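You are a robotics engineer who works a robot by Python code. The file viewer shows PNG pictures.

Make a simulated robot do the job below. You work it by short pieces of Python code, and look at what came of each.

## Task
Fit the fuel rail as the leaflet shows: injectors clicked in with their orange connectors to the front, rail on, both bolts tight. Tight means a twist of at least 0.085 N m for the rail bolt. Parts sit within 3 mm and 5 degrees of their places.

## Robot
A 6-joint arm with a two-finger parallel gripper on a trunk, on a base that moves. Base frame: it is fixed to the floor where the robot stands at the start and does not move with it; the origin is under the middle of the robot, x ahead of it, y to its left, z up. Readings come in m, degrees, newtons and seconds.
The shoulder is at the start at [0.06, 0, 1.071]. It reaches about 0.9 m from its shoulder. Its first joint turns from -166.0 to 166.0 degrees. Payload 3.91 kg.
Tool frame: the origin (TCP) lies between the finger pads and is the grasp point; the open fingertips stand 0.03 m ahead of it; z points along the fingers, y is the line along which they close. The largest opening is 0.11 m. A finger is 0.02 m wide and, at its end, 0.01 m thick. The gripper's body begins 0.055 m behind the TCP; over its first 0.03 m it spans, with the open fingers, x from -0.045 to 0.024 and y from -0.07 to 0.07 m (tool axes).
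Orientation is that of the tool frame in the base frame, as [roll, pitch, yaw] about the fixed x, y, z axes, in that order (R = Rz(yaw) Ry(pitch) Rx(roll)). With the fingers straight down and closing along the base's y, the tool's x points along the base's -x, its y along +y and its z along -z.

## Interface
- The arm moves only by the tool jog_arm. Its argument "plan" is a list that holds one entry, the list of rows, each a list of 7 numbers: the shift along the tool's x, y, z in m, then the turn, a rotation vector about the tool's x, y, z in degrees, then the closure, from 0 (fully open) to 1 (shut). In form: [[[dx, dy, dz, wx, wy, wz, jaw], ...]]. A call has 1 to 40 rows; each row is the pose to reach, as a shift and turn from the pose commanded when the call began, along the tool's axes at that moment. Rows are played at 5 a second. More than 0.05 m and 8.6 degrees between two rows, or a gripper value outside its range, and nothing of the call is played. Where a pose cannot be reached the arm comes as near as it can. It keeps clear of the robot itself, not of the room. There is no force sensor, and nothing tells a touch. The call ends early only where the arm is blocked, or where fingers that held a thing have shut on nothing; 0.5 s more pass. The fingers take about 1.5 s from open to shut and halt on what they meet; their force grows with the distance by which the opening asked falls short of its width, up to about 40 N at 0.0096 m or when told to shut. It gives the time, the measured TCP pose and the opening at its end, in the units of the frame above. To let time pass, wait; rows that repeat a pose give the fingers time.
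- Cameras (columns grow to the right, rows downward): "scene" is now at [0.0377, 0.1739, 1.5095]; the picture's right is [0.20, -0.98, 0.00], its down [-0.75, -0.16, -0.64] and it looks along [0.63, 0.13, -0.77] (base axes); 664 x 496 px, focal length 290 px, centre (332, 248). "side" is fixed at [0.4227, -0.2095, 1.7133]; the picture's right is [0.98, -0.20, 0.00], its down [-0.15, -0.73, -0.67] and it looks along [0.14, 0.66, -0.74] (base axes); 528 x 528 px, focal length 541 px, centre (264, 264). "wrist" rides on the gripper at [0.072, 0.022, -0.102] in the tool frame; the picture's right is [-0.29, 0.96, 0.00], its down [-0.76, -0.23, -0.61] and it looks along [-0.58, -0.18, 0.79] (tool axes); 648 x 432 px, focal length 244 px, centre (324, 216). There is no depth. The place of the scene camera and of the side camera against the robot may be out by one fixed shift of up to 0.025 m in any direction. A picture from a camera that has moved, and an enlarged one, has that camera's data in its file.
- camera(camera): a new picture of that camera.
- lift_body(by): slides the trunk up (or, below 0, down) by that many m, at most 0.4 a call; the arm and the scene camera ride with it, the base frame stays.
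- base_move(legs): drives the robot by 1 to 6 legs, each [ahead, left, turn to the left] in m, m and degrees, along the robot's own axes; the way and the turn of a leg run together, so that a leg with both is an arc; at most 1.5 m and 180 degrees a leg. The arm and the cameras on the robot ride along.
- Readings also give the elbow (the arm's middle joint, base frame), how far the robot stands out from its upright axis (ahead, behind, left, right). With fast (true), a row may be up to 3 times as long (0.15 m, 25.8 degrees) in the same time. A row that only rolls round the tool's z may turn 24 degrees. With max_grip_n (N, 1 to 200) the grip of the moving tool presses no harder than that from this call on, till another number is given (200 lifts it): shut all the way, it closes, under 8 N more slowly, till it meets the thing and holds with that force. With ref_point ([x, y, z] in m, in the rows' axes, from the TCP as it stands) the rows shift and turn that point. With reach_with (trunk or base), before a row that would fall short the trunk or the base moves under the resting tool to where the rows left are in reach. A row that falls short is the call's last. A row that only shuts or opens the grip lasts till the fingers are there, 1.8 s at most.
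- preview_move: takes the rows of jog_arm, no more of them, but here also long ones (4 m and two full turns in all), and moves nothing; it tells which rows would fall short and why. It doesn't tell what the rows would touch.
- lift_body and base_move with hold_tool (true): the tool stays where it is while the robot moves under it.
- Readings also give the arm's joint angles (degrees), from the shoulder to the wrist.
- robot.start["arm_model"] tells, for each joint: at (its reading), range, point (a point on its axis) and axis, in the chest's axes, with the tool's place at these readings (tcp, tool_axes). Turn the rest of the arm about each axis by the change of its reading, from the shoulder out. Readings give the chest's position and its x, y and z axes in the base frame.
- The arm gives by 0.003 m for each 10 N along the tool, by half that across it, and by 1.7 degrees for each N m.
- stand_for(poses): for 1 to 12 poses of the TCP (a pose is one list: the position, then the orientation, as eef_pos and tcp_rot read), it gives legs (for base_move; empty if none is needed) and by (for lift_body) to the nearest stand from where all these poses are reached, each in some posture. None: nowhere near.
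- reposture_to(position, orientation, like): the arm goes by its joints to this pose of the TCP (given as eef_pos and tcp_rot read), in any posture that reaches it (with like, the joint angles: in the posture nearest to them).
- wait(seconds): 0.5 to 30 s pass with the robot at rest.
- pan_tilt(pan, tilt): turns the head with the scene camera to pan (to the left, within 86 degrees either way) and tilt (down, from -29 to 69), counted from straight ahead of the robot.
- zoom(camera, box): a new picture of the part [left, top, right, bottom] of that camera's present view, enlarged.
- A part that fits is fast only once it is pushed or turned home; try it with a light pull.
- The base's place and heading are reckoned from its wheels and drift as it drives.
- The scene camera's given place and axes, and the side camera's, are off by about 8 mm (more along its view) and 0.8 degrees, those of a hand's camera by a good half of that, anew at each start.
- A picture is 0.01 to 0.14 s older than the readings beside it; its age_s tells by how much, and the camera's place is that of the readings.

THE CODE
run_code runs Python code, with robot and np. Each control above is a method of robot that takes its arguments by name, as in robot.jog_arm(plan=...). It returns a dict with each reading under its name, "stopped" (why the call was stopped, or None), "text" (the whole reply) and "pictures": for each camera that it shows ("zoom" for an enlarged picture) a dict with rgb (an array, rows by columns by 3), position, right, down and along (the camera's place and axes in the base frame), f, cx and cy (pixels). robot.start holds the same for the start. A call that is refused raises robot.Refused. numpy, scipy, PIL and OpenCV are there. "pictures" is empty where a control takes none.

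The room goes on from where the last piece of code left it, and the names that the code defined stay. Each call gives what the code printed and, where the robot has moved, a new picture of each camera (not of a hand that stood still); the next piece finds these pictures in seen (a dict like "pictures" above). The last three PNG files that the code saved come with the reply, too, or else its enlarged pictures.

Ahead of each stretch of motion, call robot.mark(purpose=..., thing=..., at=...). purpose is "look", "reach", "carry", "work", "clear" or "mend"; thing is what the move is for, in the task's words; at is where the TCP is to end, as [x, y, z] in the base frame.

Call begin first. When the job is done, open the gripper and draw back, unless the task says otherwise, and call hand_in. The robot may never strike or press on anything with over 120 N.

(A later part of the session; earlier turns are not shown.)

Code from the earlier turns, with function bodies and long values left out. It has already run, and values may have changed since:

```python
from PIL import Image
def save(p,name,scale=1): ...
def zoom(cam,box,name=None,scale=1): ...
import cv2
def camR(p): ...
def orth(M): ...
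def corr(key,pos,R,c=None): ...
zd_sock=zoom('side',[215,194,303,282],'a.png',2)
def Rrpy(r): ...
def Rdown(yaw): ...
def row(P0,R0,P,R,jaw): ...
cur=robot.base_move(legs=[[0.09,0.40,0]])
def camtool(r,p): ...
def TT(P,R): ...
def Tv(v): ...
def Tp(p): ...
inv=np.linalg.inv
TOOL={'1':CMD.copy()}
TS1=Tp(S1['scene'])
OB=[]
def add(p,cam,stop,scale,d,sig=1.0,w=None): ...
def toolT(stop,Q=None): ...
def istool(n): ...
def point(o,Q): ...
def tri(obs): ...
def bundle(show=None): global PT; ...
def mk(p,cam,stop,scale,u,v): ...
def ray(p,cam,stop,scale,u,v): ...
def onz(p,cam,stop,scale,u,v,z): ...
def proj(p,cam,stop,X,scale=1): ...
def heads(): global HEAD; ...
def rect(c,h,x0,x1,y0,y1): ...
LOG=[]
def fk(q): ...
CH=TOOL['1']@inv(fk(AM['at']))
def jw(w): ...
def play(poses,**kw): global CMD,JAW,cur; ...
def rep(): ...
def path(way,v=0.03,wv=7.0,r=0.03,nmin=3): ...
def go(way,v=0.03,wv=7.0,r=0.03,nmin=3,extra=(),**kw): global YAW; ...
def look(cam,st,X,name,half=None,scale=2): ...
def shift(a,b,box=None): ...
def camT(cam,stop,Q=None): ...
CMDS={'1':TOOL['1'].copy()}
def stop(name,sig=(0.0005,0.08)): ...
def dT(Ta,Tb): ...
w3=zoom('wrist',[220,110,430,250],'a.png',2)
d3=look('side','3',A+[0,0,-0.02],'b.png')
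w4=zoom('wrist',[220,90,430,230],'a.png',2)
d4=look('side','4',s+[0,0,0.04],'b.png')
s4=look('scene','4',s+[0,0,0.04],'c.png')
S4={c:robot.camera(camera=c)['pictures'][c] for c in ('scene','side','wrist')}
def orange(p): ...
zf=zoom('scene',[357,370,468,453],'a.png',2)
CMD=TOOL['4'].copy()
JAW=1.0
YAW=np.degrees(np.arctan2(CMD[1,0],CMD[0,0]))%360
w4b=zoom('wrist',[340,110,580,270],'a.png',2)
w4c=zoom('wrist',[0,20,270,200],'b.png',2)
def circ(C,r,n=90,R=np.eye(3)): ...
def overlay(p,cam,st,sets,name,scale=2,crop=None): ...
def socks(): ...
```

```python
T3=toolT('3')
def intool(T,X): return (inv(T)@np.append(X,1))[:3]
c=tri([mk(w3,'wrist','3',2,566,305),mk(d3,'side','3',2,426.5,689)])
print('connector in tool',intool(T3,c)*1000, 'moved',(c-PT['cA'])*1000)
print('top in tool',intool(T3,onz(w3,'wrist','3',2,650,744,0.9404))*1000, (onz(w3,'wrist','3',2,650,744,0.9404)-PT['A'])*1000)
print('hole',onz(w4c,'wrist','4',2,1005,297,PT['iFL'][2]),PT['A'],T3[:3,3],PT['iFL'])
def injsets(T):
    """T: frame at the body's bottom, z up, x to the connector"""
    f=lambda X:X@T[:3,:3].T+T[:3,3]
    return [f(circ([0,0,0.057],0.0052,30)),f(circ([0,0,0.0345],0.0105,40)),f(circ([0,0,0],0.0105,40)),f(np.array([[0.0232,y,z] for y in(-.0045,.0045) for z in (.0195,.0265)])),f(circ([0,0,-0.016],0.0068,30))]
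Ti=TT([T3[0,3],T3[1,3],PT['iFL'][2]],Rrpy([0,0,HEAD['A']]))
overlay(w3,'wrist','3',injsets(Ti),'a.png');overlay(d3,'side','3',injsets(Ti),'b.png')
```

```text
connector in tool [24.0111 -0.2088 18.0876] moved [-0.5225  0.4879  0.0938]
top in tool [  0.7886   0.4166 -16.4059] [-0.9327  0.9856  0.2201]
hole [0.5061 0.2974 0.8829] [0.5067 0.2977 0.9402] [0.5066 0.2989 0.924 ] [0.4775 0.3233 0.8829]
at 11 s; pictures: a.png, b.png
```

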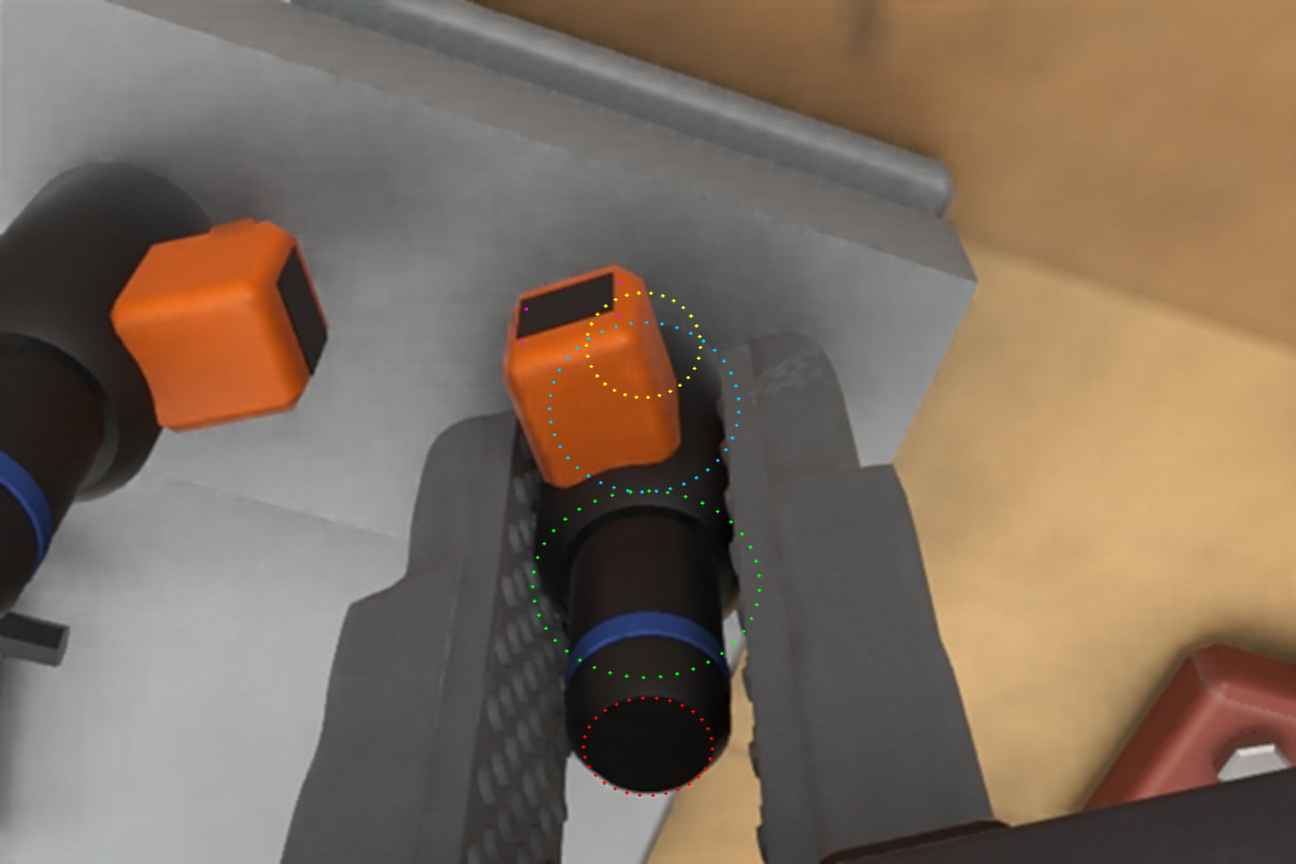

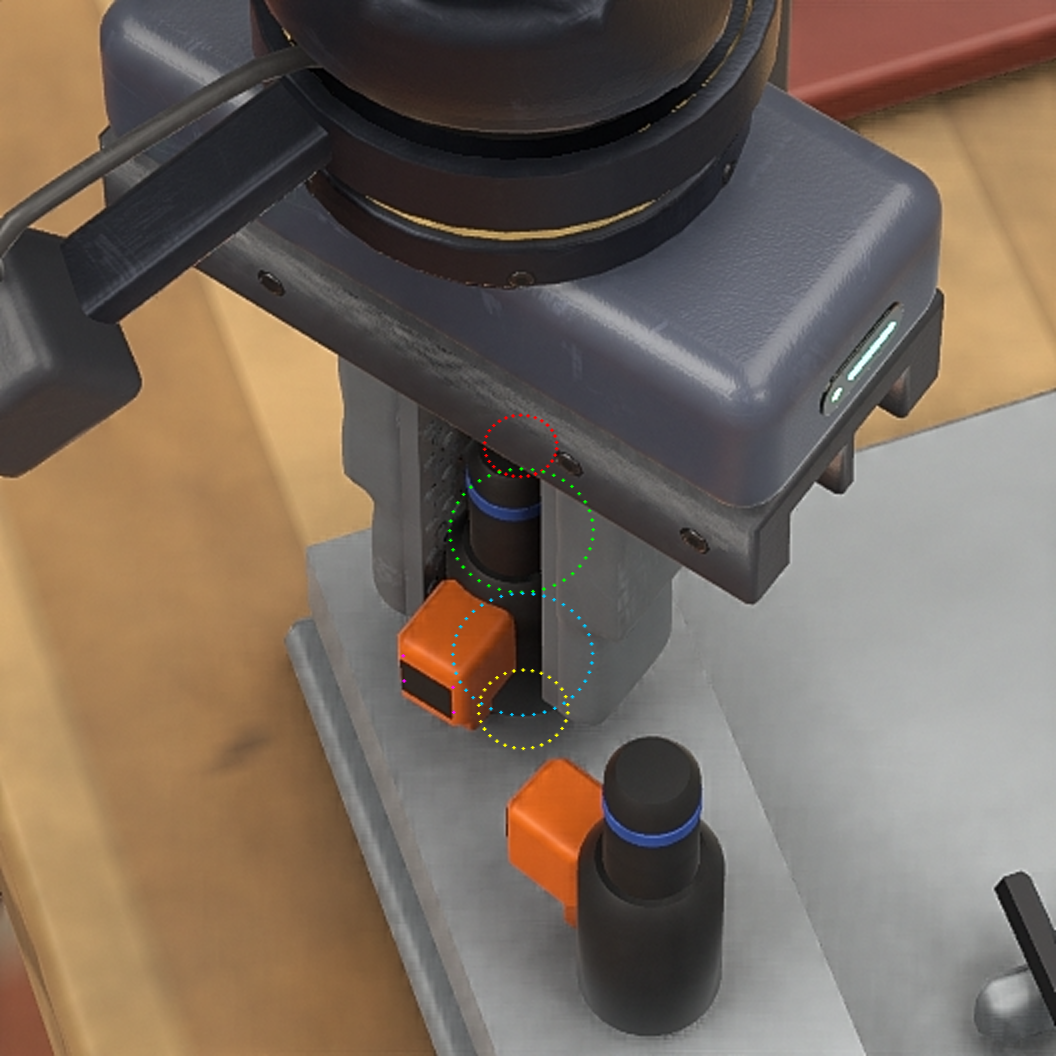

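```python
CMD=toolT('4').copy()
def play(poses,**kw):
    global CMD,JAW,cur,YAW
    rows=[[float(v) for v in row(CMD[:3,3],CMD[:3,:3],T[:3,3],T[:3,:3],min(1,max(0,j)))] for T,j in poses]
    cur=robot.jog_arm(plan=[rows],**kw)
    CMD=poses[-1][0].copy();JAW=poses[-1][1]
    if cur['stopped']:
        print(cur['text']);CMD=fknow();YAW=np.degrees(np.arctan2(CMD[1,0],CMD[0,0]))%360
        raise RuntimeError('stopped')
    LOG.append((CMD.copy(),cur)); rep()
    return cur
def fknow(): return Tp(robot.camera(camera='scene')['pictures']['scene'])@inv(TS1)@CH@fk(cur['joint angles'])
def rep(): print('t',cur['t'],'cmd',CMD[:3,3],'fk-cmd',*dT(fknow(),CMD),'w',cur['width'],'q',cur['joint angles'])
heads();B=PT['B']
robot.mark(purpose='reach',thing='injector',at=[float(B[0]),float(B[1]),0.923])
go([[B[0],B[1],1.01,HEAD['B'],jw(0.034)],[B[0],B[1],0.932,HEAD['B'],jw(0.034)]],v=0.025)
stop('5')
w5=zoom('wrist',[220,110,430,250],'a.png',2)
d5=look('side','5',B+[0,0,0.0],'b.png')
```

```text
A [-0.0168 -0.016  -0.0344] 0.02319617100720774 223.53555926573978
B [-0.0145  0.018  -0.0339] 0.023091817331422942 128.7954105356673
C [-0.0004 -0.0232 -0.0346] 0.023241173695203326 269.07187970948667
188.52703627257276
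t 15.8 cmd [0.5147 0.2433 0.932 ] fk-cmd [ 0.58 -1.93  0.66] [0.07 0.11 0.11] w 0.0326 q [23.0, 33.5, 0.0, 100.2, 0.0, 46.4, 28.4]
fk-cmd (array([ 0.58, -1.93,  0.66]), array([0.07, 0.11, 0.11]))
at 16 s; pictures: scene, wrist, side, a.png, b.png
```

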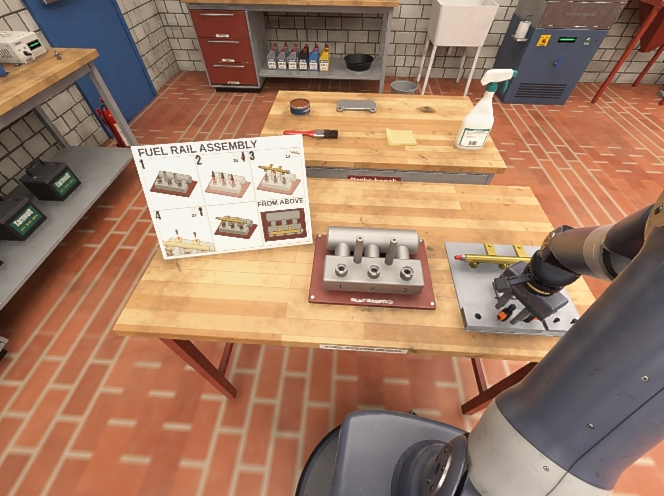

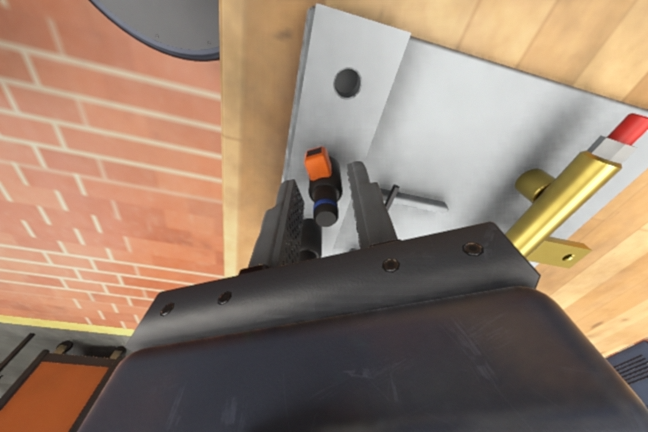

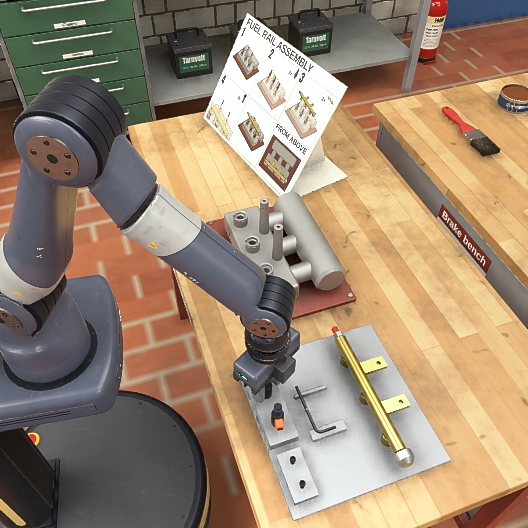

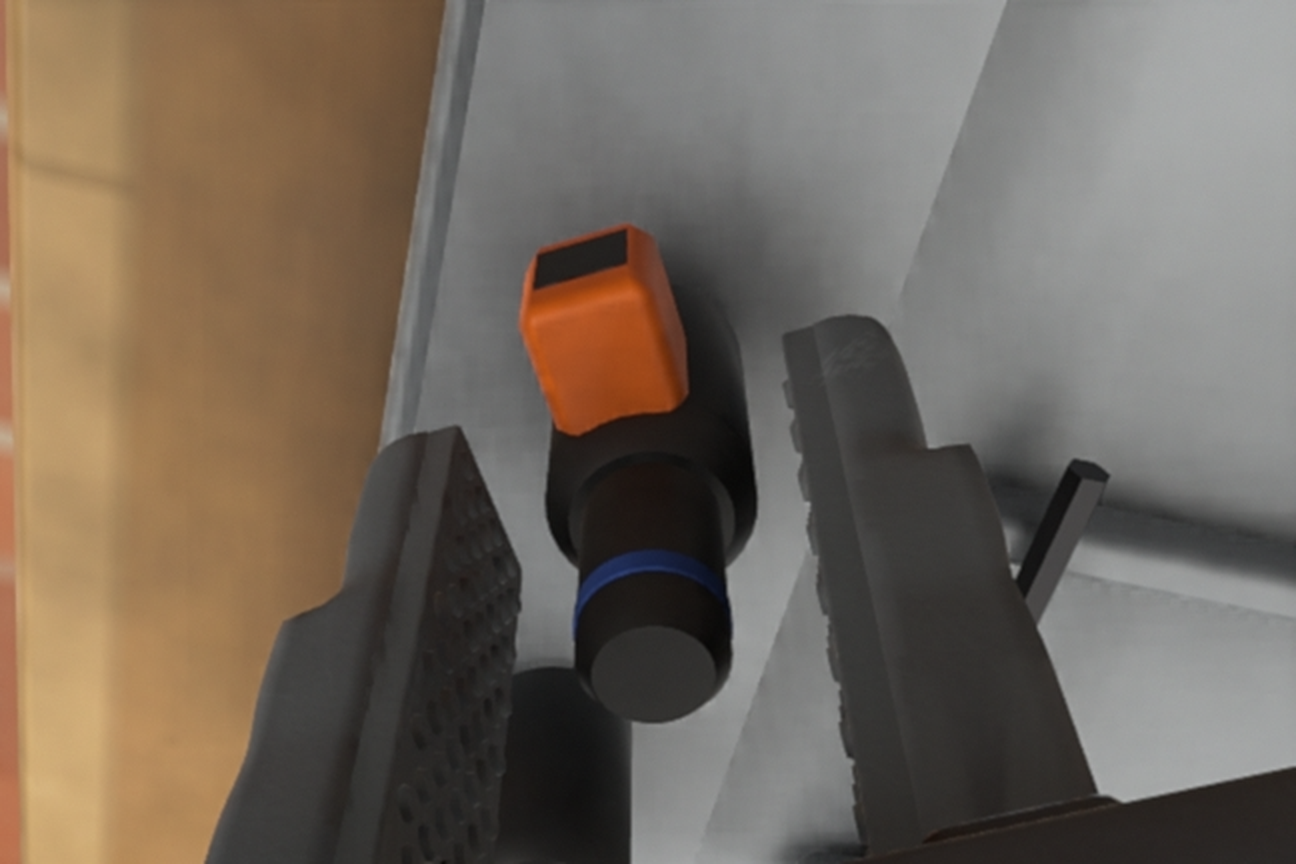

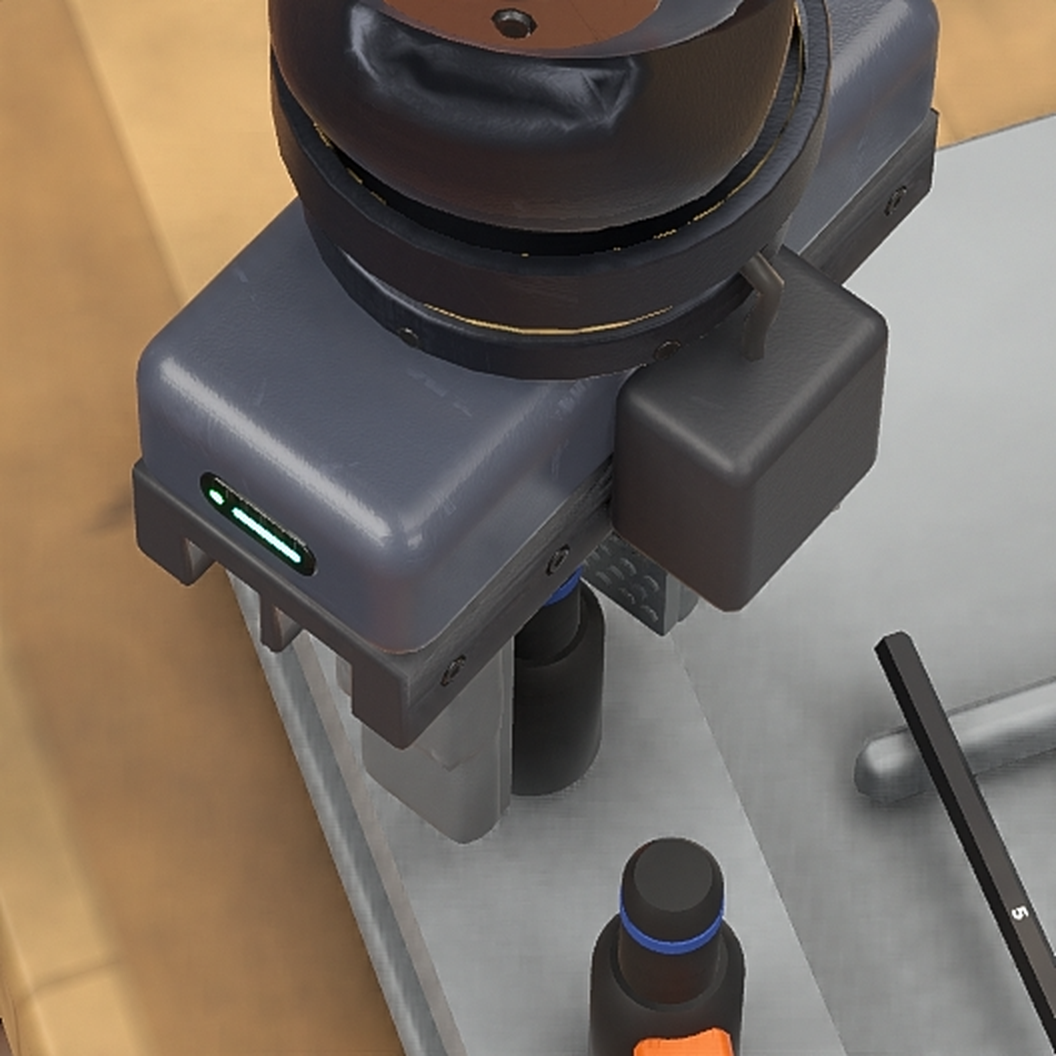

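```python
add(w5,'wrist','5',2,dict(B=(653,674),cB=(581,259)),1.5)
add(w5,'wrist','5',2,{'f+-':(458,425),'f--':(521,577),'f++':(782,334)},1.5,0.0326)
add(d5,'side','5',2,{'f-+':(665,635),'f--':(511,801)},1.5,0.0326)
w5b=zoom('wrist',[280,0,460,120],'a.png',2)
w5c=zoom('wrist',[468,160,648,280],'b.png',2)
print(robot.camera(camera='wrist')['text'])
```

```text
taken
at 16 s; pictures: a.png, b.png
```

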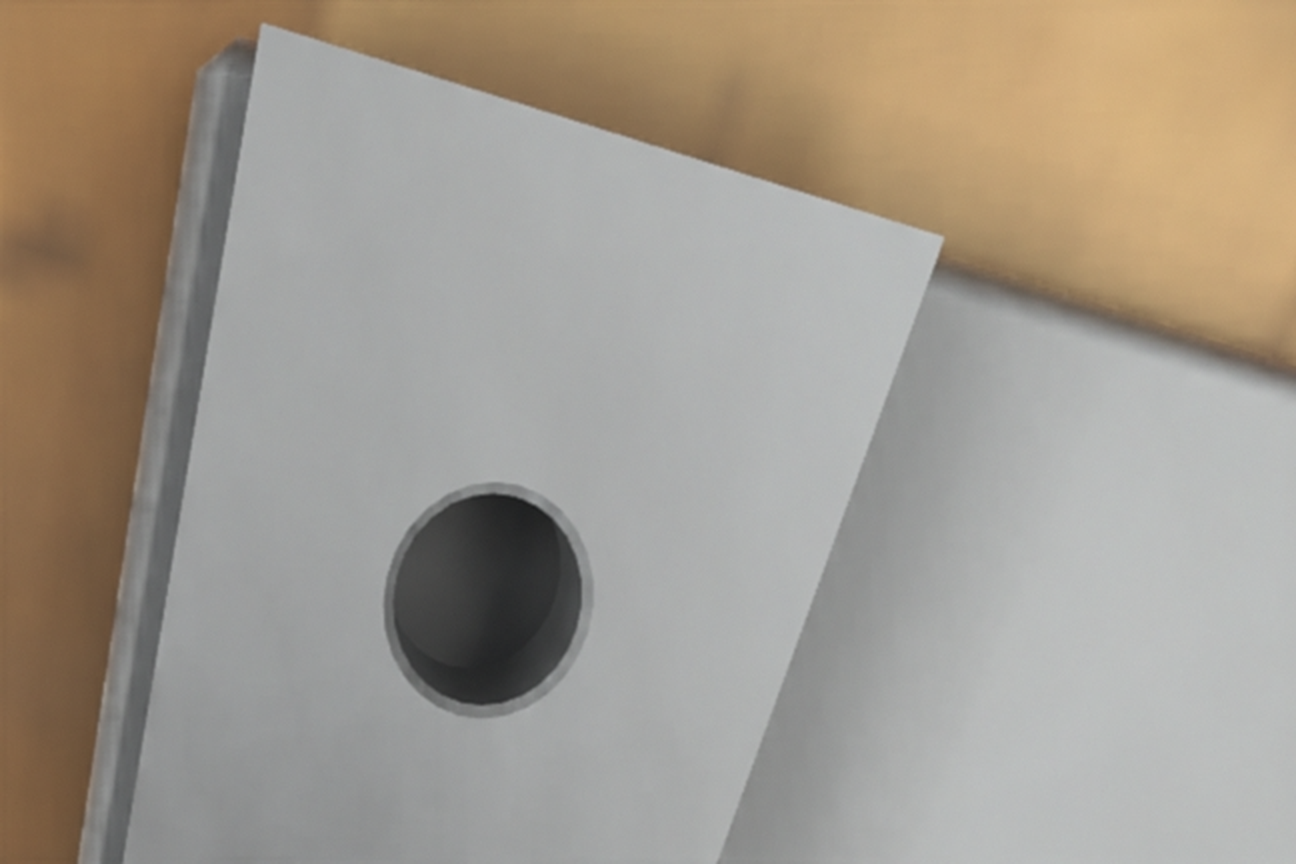

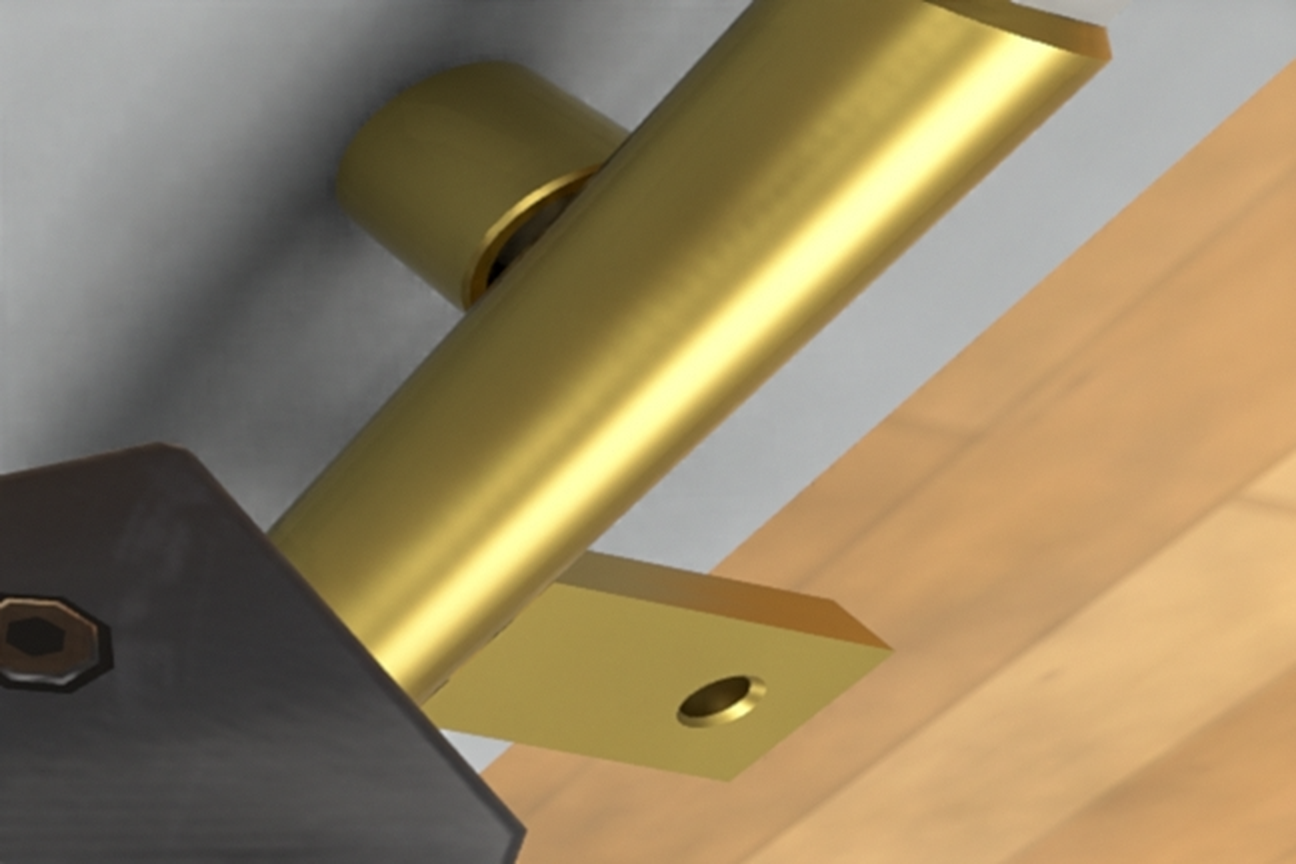

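```python
add(w5b,'wrist','5',2,dict(iFL=(261,22),iBL=(944,237),oA=(489,601)),1.5)
add(w4c,'wrist','4',2,dict(oA=(1005,297)))
add(w5c,'wrist','5',2,dict(t1=(722,701)),1.5)
bundle(['B','C','s1','s2','s3','p1','p2','cB','oA','iFL','t1','t2'])
for s_ in '12345': print(s_,dT(toolT(s_),CMDS[s_]))
T5=toolT('5');print(intool(T5,PT['B'])*1000,intool(T5,PT['cB'])*1000);heads()
```

```text
rms 0.8385175130088083
mount [-0.92 -0.28 -7.15] [0.1  0.16 0.1 ] sd [0.12 0.36 0.48] [0.06 0.04 0.05]
scene [-4.05 -6.7  -3.56] [-0.17  0.03 -0.23] sd [0.61 0.72 0.9 ] [0.06 0.05 0.05]
side [ -6.94 -16.12 -14.13] [-0.24 -0.11 -0.71] sd [1.24 0.93 1.31] [0.05 0.07 0.06]
base0 [-0.0008 -0.0017 -0.0005] [0.5  0.58 0.46]
pad [0.0097 0.0008 0.0301] [0.06 0.06 0.5 ]
scr [ 0.0235  0.0458  0.0251 -0.0638] [0.2  0.11 0.08 0.55]
d1 [ 0.14 -0.27 -0.23] [ 0.02 -0.01 -0.  ] sd [0.25 0.26 0.28] [0.03 0.04 0.04]
d2 [-0.48  0.32  0.06] [ 0.02  0.01 -0.02] sd [0.25 0.24 0.27] [0.05 0.05 0.05]
d3 [-0.34 -0.1   0.41] [-0.05 -0.02  0.  ] sd [0.26 0.25 0.32] [0.07 0.07 0.06]
d4 [-0.13 -0.07 -0.24] [-0.    0.05  0.01] sd [0.25 0.26 0.25] [0.05 0.05 0.04]
d5 [ 0.12 -0.13  0.47] [ 0.04 -0.02  0.05] sd [0.28 0.27 0.32] [0.07 0.07 0.05]
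PB [0.5148 0.2432 0.9403] [0.27 0.28 0.6 ]
PC [0.5229 0.189  0.9403] [0.31 0.33 0.6 ]
PcB [0.5004 0.2612 0.9062] [0.28 0.27 0.64]
PiFL [0.4776 0.3233 0.8828] [0.27 0.24 0.64]
PoA [0.5065 0.2976 0.8832] [0.33 0.31 1.15]
Pp1 [0.5822 0.6017 1.0067] [0.4  0.42 0.63]
Pp2 [0.5941 0.5227 1.0066] [0.35 0.34 0.62]
Ps1 [0.537  0.6351 0.9423] [0.43 0.48 0.65]
Ps2 [0.5488 0.5563 0.9424] [0.37 0.39 0.65]
Ps3 [0.5606 0.4773 0.9424] [0.33 0.33 0.64]
Pt1 [0.7205 0.2539 0.905 ] [0.46 0.39 0.67]
Pt2 [0.7322 0.1749 0.9049] [0.5  0.45 0.68]
res trFR scene 0 [-0.1172 -3.2843]
res A wrist 0 [1.385  2.8308]
res B wrist 0 [1.4187 2.6686]
res B scene 1 [ 4.2579 -0.741 ]
res C scene 1 [ 4.322  -0.0827]
res f-+ wrist 1 [ 2.8192 -0.474 ]
1 (array([-0.14, -0.27,  0.23]), array([-0.02, -0.01,  0.  ]))
2 (array([ 0.78, -1.15,  0.43]), array([ 0.03,  0.1 , -0.01]))
3 (array([ 0.7 ,  0.12, -0.82]), array([0.01, 0.07, 0.16]))
4 (array([0.15, 0.  , 0.24]), array([-0.02,  0.04, -0.01]))
5 (array([ 0.4 , -1.92,  0.18]), array([0.03, 0.13, 0.06]))
[ 1.6401  0.9356 -8.1476] [24.6446  1.085  25.9797]
A [-0.0168 -0.016  -0.0343] 0.023195087824966498 223.5613396402462
B [-0.0144  0.018  -0.0341] 0.023067360755785637 128.60832344278117
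C [-0.0004 -0.0233 -0.0345] 0.023271733676129815 269.0259095319817
188.51677920505858
at 16 s; pictures: none, as the robot has not moved
```

```python
B=PT['B'];g=np.array([B[0]-0.0005,B[1]+0.0011,0.9235])
go([[*g,HEAD['B'],JAW]],nmin=4)
stop('6')
WB=[220,110,430,250]
def injpix(p):
    """black rectangle's centre and blue ring's pixels"""
    a=np.asarray(p['rgb']).astype(np.uint8);f=a.astype(float)
    o=((f[...,0]>70)&(f[...,0]>1.9*f[...,1])&(f[...,0]>3.2*f[...,2])).astype(np.uint8)
    n,l,st,c=cv2.connectedComponentsWithStats(o)
    i=min([i for i in range(1,n) if st[i,4]>1500],key=lambda i:np.hypot(c[i][0]-297,c[i][1]-190))
    hull=np.zeros_like(o);cv2.fillConvexPoly(hull,cv2.convexHull(cv2.findNonZero((l==i).astype(np.uint8))),1)
    k=(hull>0)&((f[...,0]-f[...,2])<0.45*np.median((f[...,0]-f[...,2])[l==i]))
    n,l2,st,c=cv2.connectedComponentsWithStats(cv2.morphologyEx(k.astype(np.uint8),cv2.MORPH_OPEN,np.ones((3,3),np.uint8)));j=1+np.argmax(st[1:,4])
    b=((f[...,2]>1.6*f[...,0])&(f[...,2]>45)).astype(np.uint8)
    n,l3,st3,c3=cv2.connectedComponentsWithStats(b);m=min([i for i in range(1,n) if st3[i,4]>200],key=lambda i:np.hypot(c3[i][0]-325,c3[i][1]-310))
    return c[j]+.5,c3[m]+.5
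w6=zoom('wrist',WB,'a.png',2)
print(injpix(w3),injpix(w5),injpix(w6))
def conn(p,st,z): return intool(toolT(st),onz(p,'wrist',st,1,*injpix(p)[0],z))*1000
print(conn(w5,'5',PT['cB'][2]),conn(w6,'6',PT['cB'][2]+0.0004))
```

```text
t 17.1 cmd [0.5143 0.2443 0.9235] fk-cmd [ 0.77 -1.42  0.65] [0.07 0.12 0.2 ] w 0.0326 q [22.8, 34.5, 0.0, 100.6, 0.0, 45.0, 28.7]
fk-cmd (array([ 0.77, -1.42,  0.65]), array([0.07, 0.12, 0.2 ]))
(array([283.2559, 152.7805]), array([320.262 , 316.7837])) (array([292.6113, 130.4209]), array([316.1497, 285.6482])) (array([286.8369, 159.0035]), array([311.1723, 323.7278]))
[24.3886  1.5064 25.9787] [22.8912  0.1654 17.5539]
at 17 s; pictures: scene, wrist, side, a.png
```

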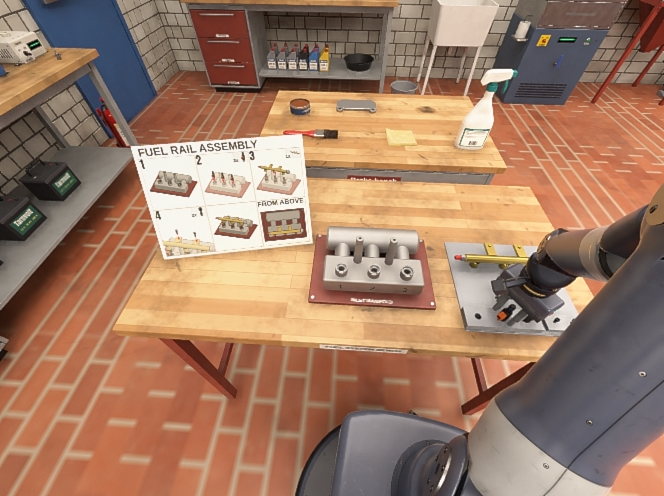

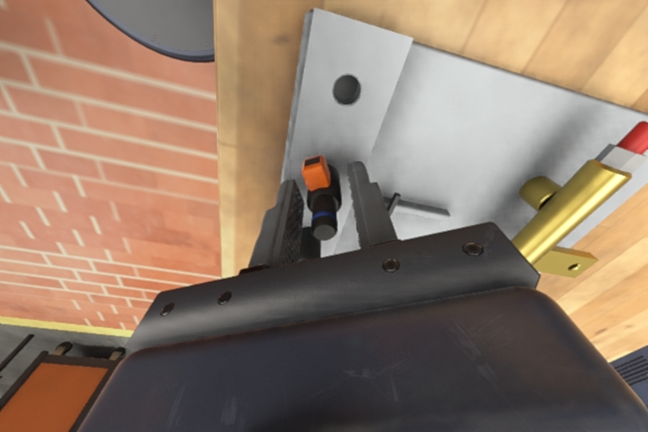

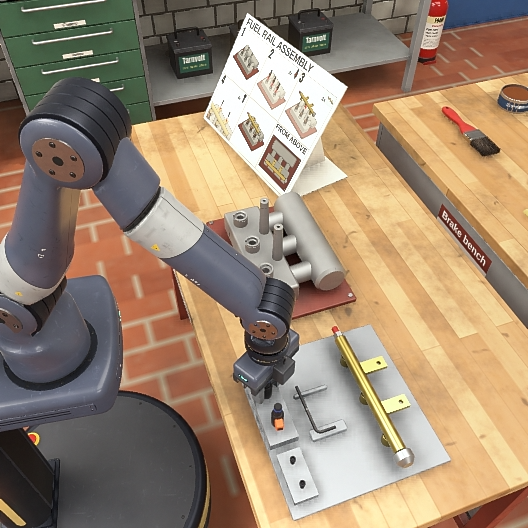

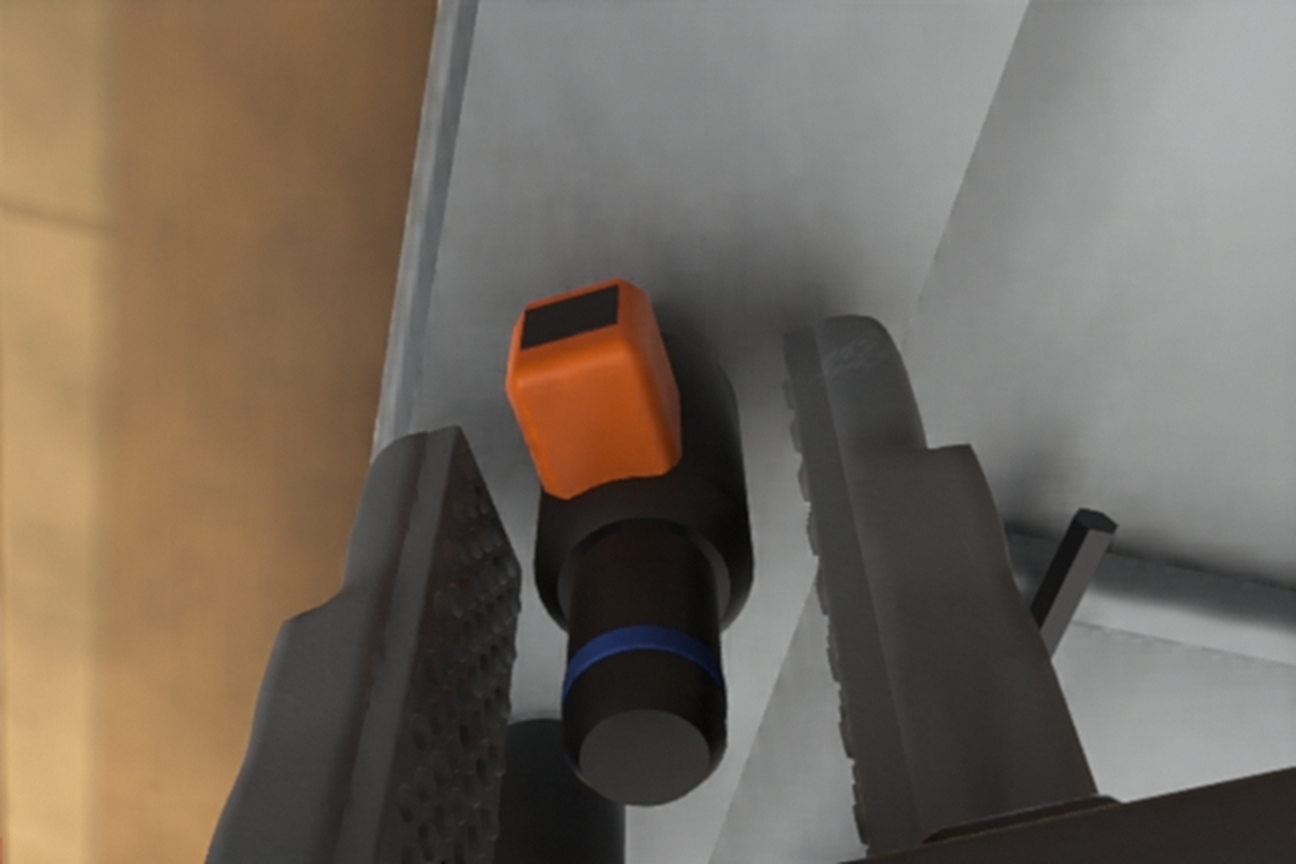

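```python
play([(CMD,1.0)],max_grip_n=15)
wa=zoom('wrist',WB,'a.png',1.5);print(injpix(wa))
s=PT['s2']
robot.mark(purpose='carry',thing='injector',at=[float(s[0]),float(s[1]),0.98])
p=CMD[:3,3].copy()
go([[p[0],p[1],p[2]+0.010,YAW,1]],nmin=4)
wb=zoom('wrist',WB,'b.png',1.5);print(injpix(wb))
```

```text
t 18.6 cmd [0.5143 0.2443 0.9235] fk-cmd [ 0.19 -1.35 -0.12] [ 0.16 -0.03  0.26] w 0.0201 q [22.9, 34.5, 0.0, 100.8, 0.2, 44.7, 28.4]
(array([288.216 , 160.3331]), array([313.8715, 325.1887]))
t 19.9 cmd [0.5143 0.2443 0.9335] fk-cmd [-0.23 -1.01  0.73] [0.07 0.11 0.3 ] w 0.0201 q [22.8, 33.1, 0.0, 100.5, 0.0, 46.5, 28.6]
(array([287.9727, 159.8875]), array([312.15  , 325.0133]))
at 20 s; pictures: scene, wrist, side, a.png, b.png
```

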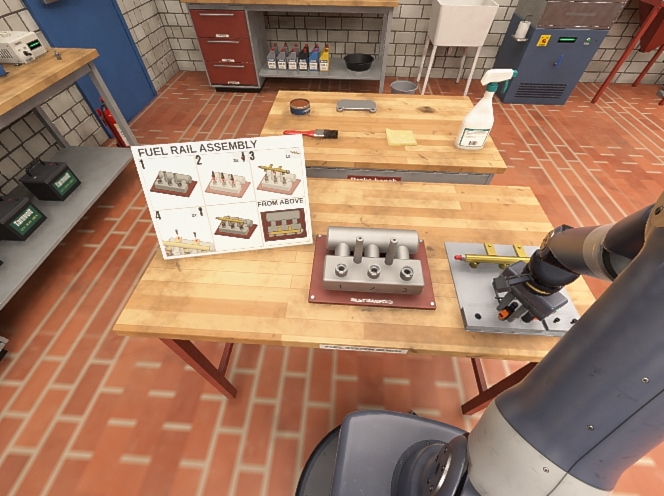

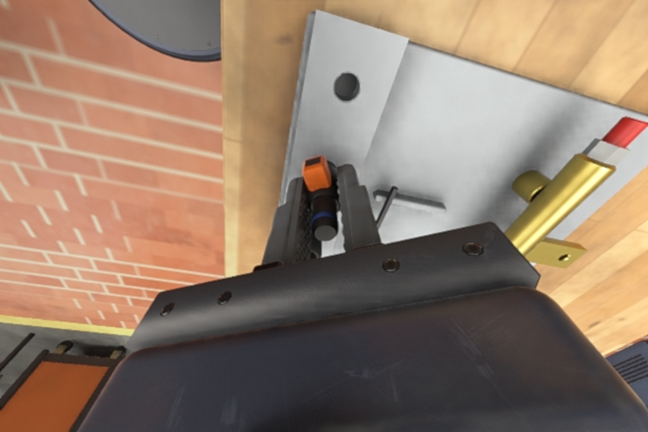

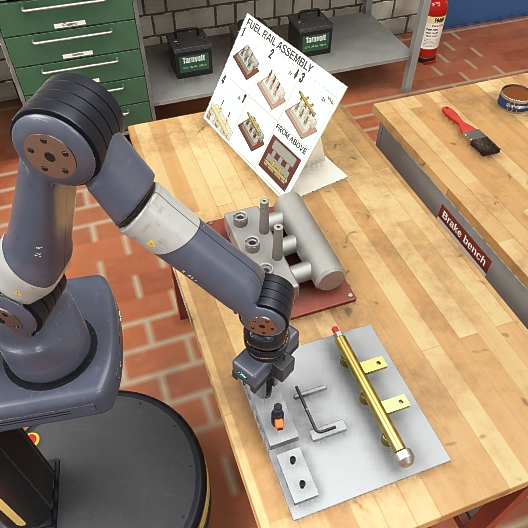

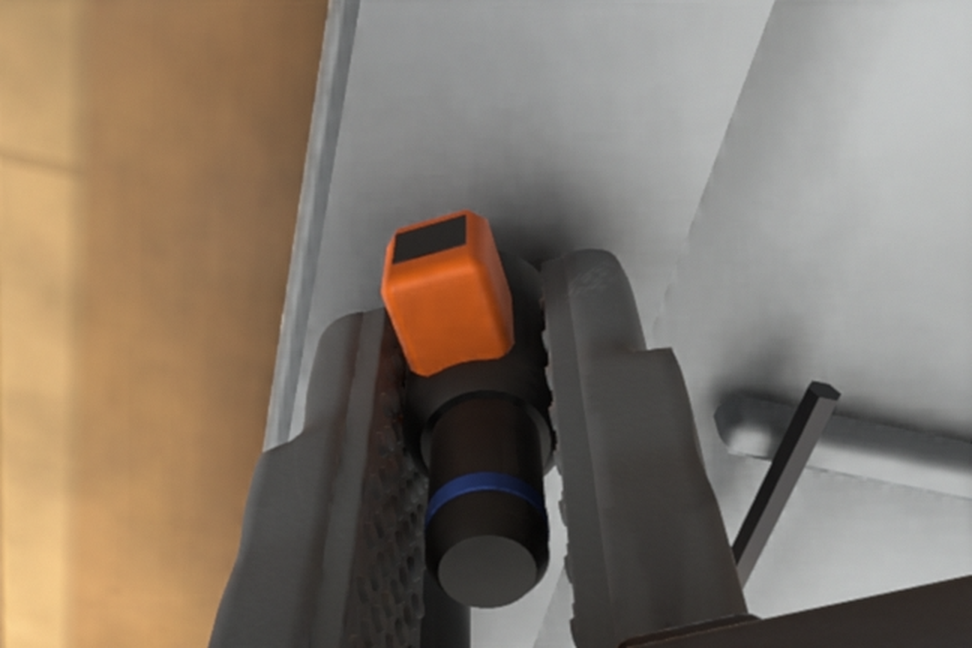

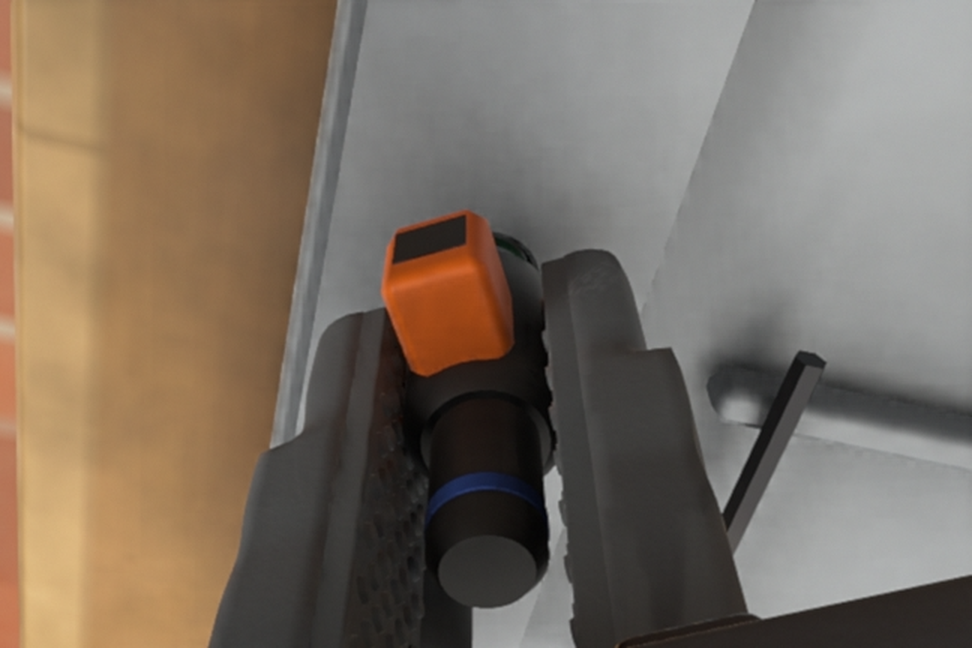

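```python
ref=injpix(wb)[0]
go([[p[0],p[1],0.955,YAW,1]],nmin=4)
wc=zoom('wrist',WB);now=injpix(wc);print(now)
if np.linalg.norm(now[0]-ref)<1.5:
    F=HEAD['front'];c=s+[0,0.0005,0]
    go([[p[0]+0.01,p[1]+0.005,1.03,YAW+5,1],[0.555,0.44,1.04,F-15,1],[c[0],c[1],1.04,F,1],[c[0],c[1],1.008,F,1]],v=0.022,r=0.035)
    stop('7')
    w7=zoom('wrist',WB,'a.png',2);print(injpix(w7))
    d7=look('side','7',s+[0,0,0.06],'b.png')
    s7=look('scene','7',s+[0,0,0.04],'c.png')
```

```text
t 21.2 cmd [0.5143 0.2443 0.955 ] fk-cmd [ 0.1  -0.83  0.4 ] [ 0.1  -0.01 -0.16] w 0.0201 q [22.8, 30.5, 0.0, 99.7, 0.1, 49.8, 29.0]
(array([287.2399, 159.6541]), array([312.7048, 325.0616]))
t 26.0 cmd [0.5488 0.5568 1.008 ] fk-cmd [-0.67  0.24 -0.71] [-0.05  0.11 -0.01] w 0.0201 q [-21.7, 29.5, 0.0, 89.8, 0.0, 60.8, 13.5]
fk-cmd (array([-0.67,  0.24, -0.71]), array([-0.05,  0.11, -0.01]))
(array([286.7009, 159.6717]), array([318.0789, 325.5409]))
at 26 s; pictures: scene, wrist, side, a.png, b.png, c.png
```

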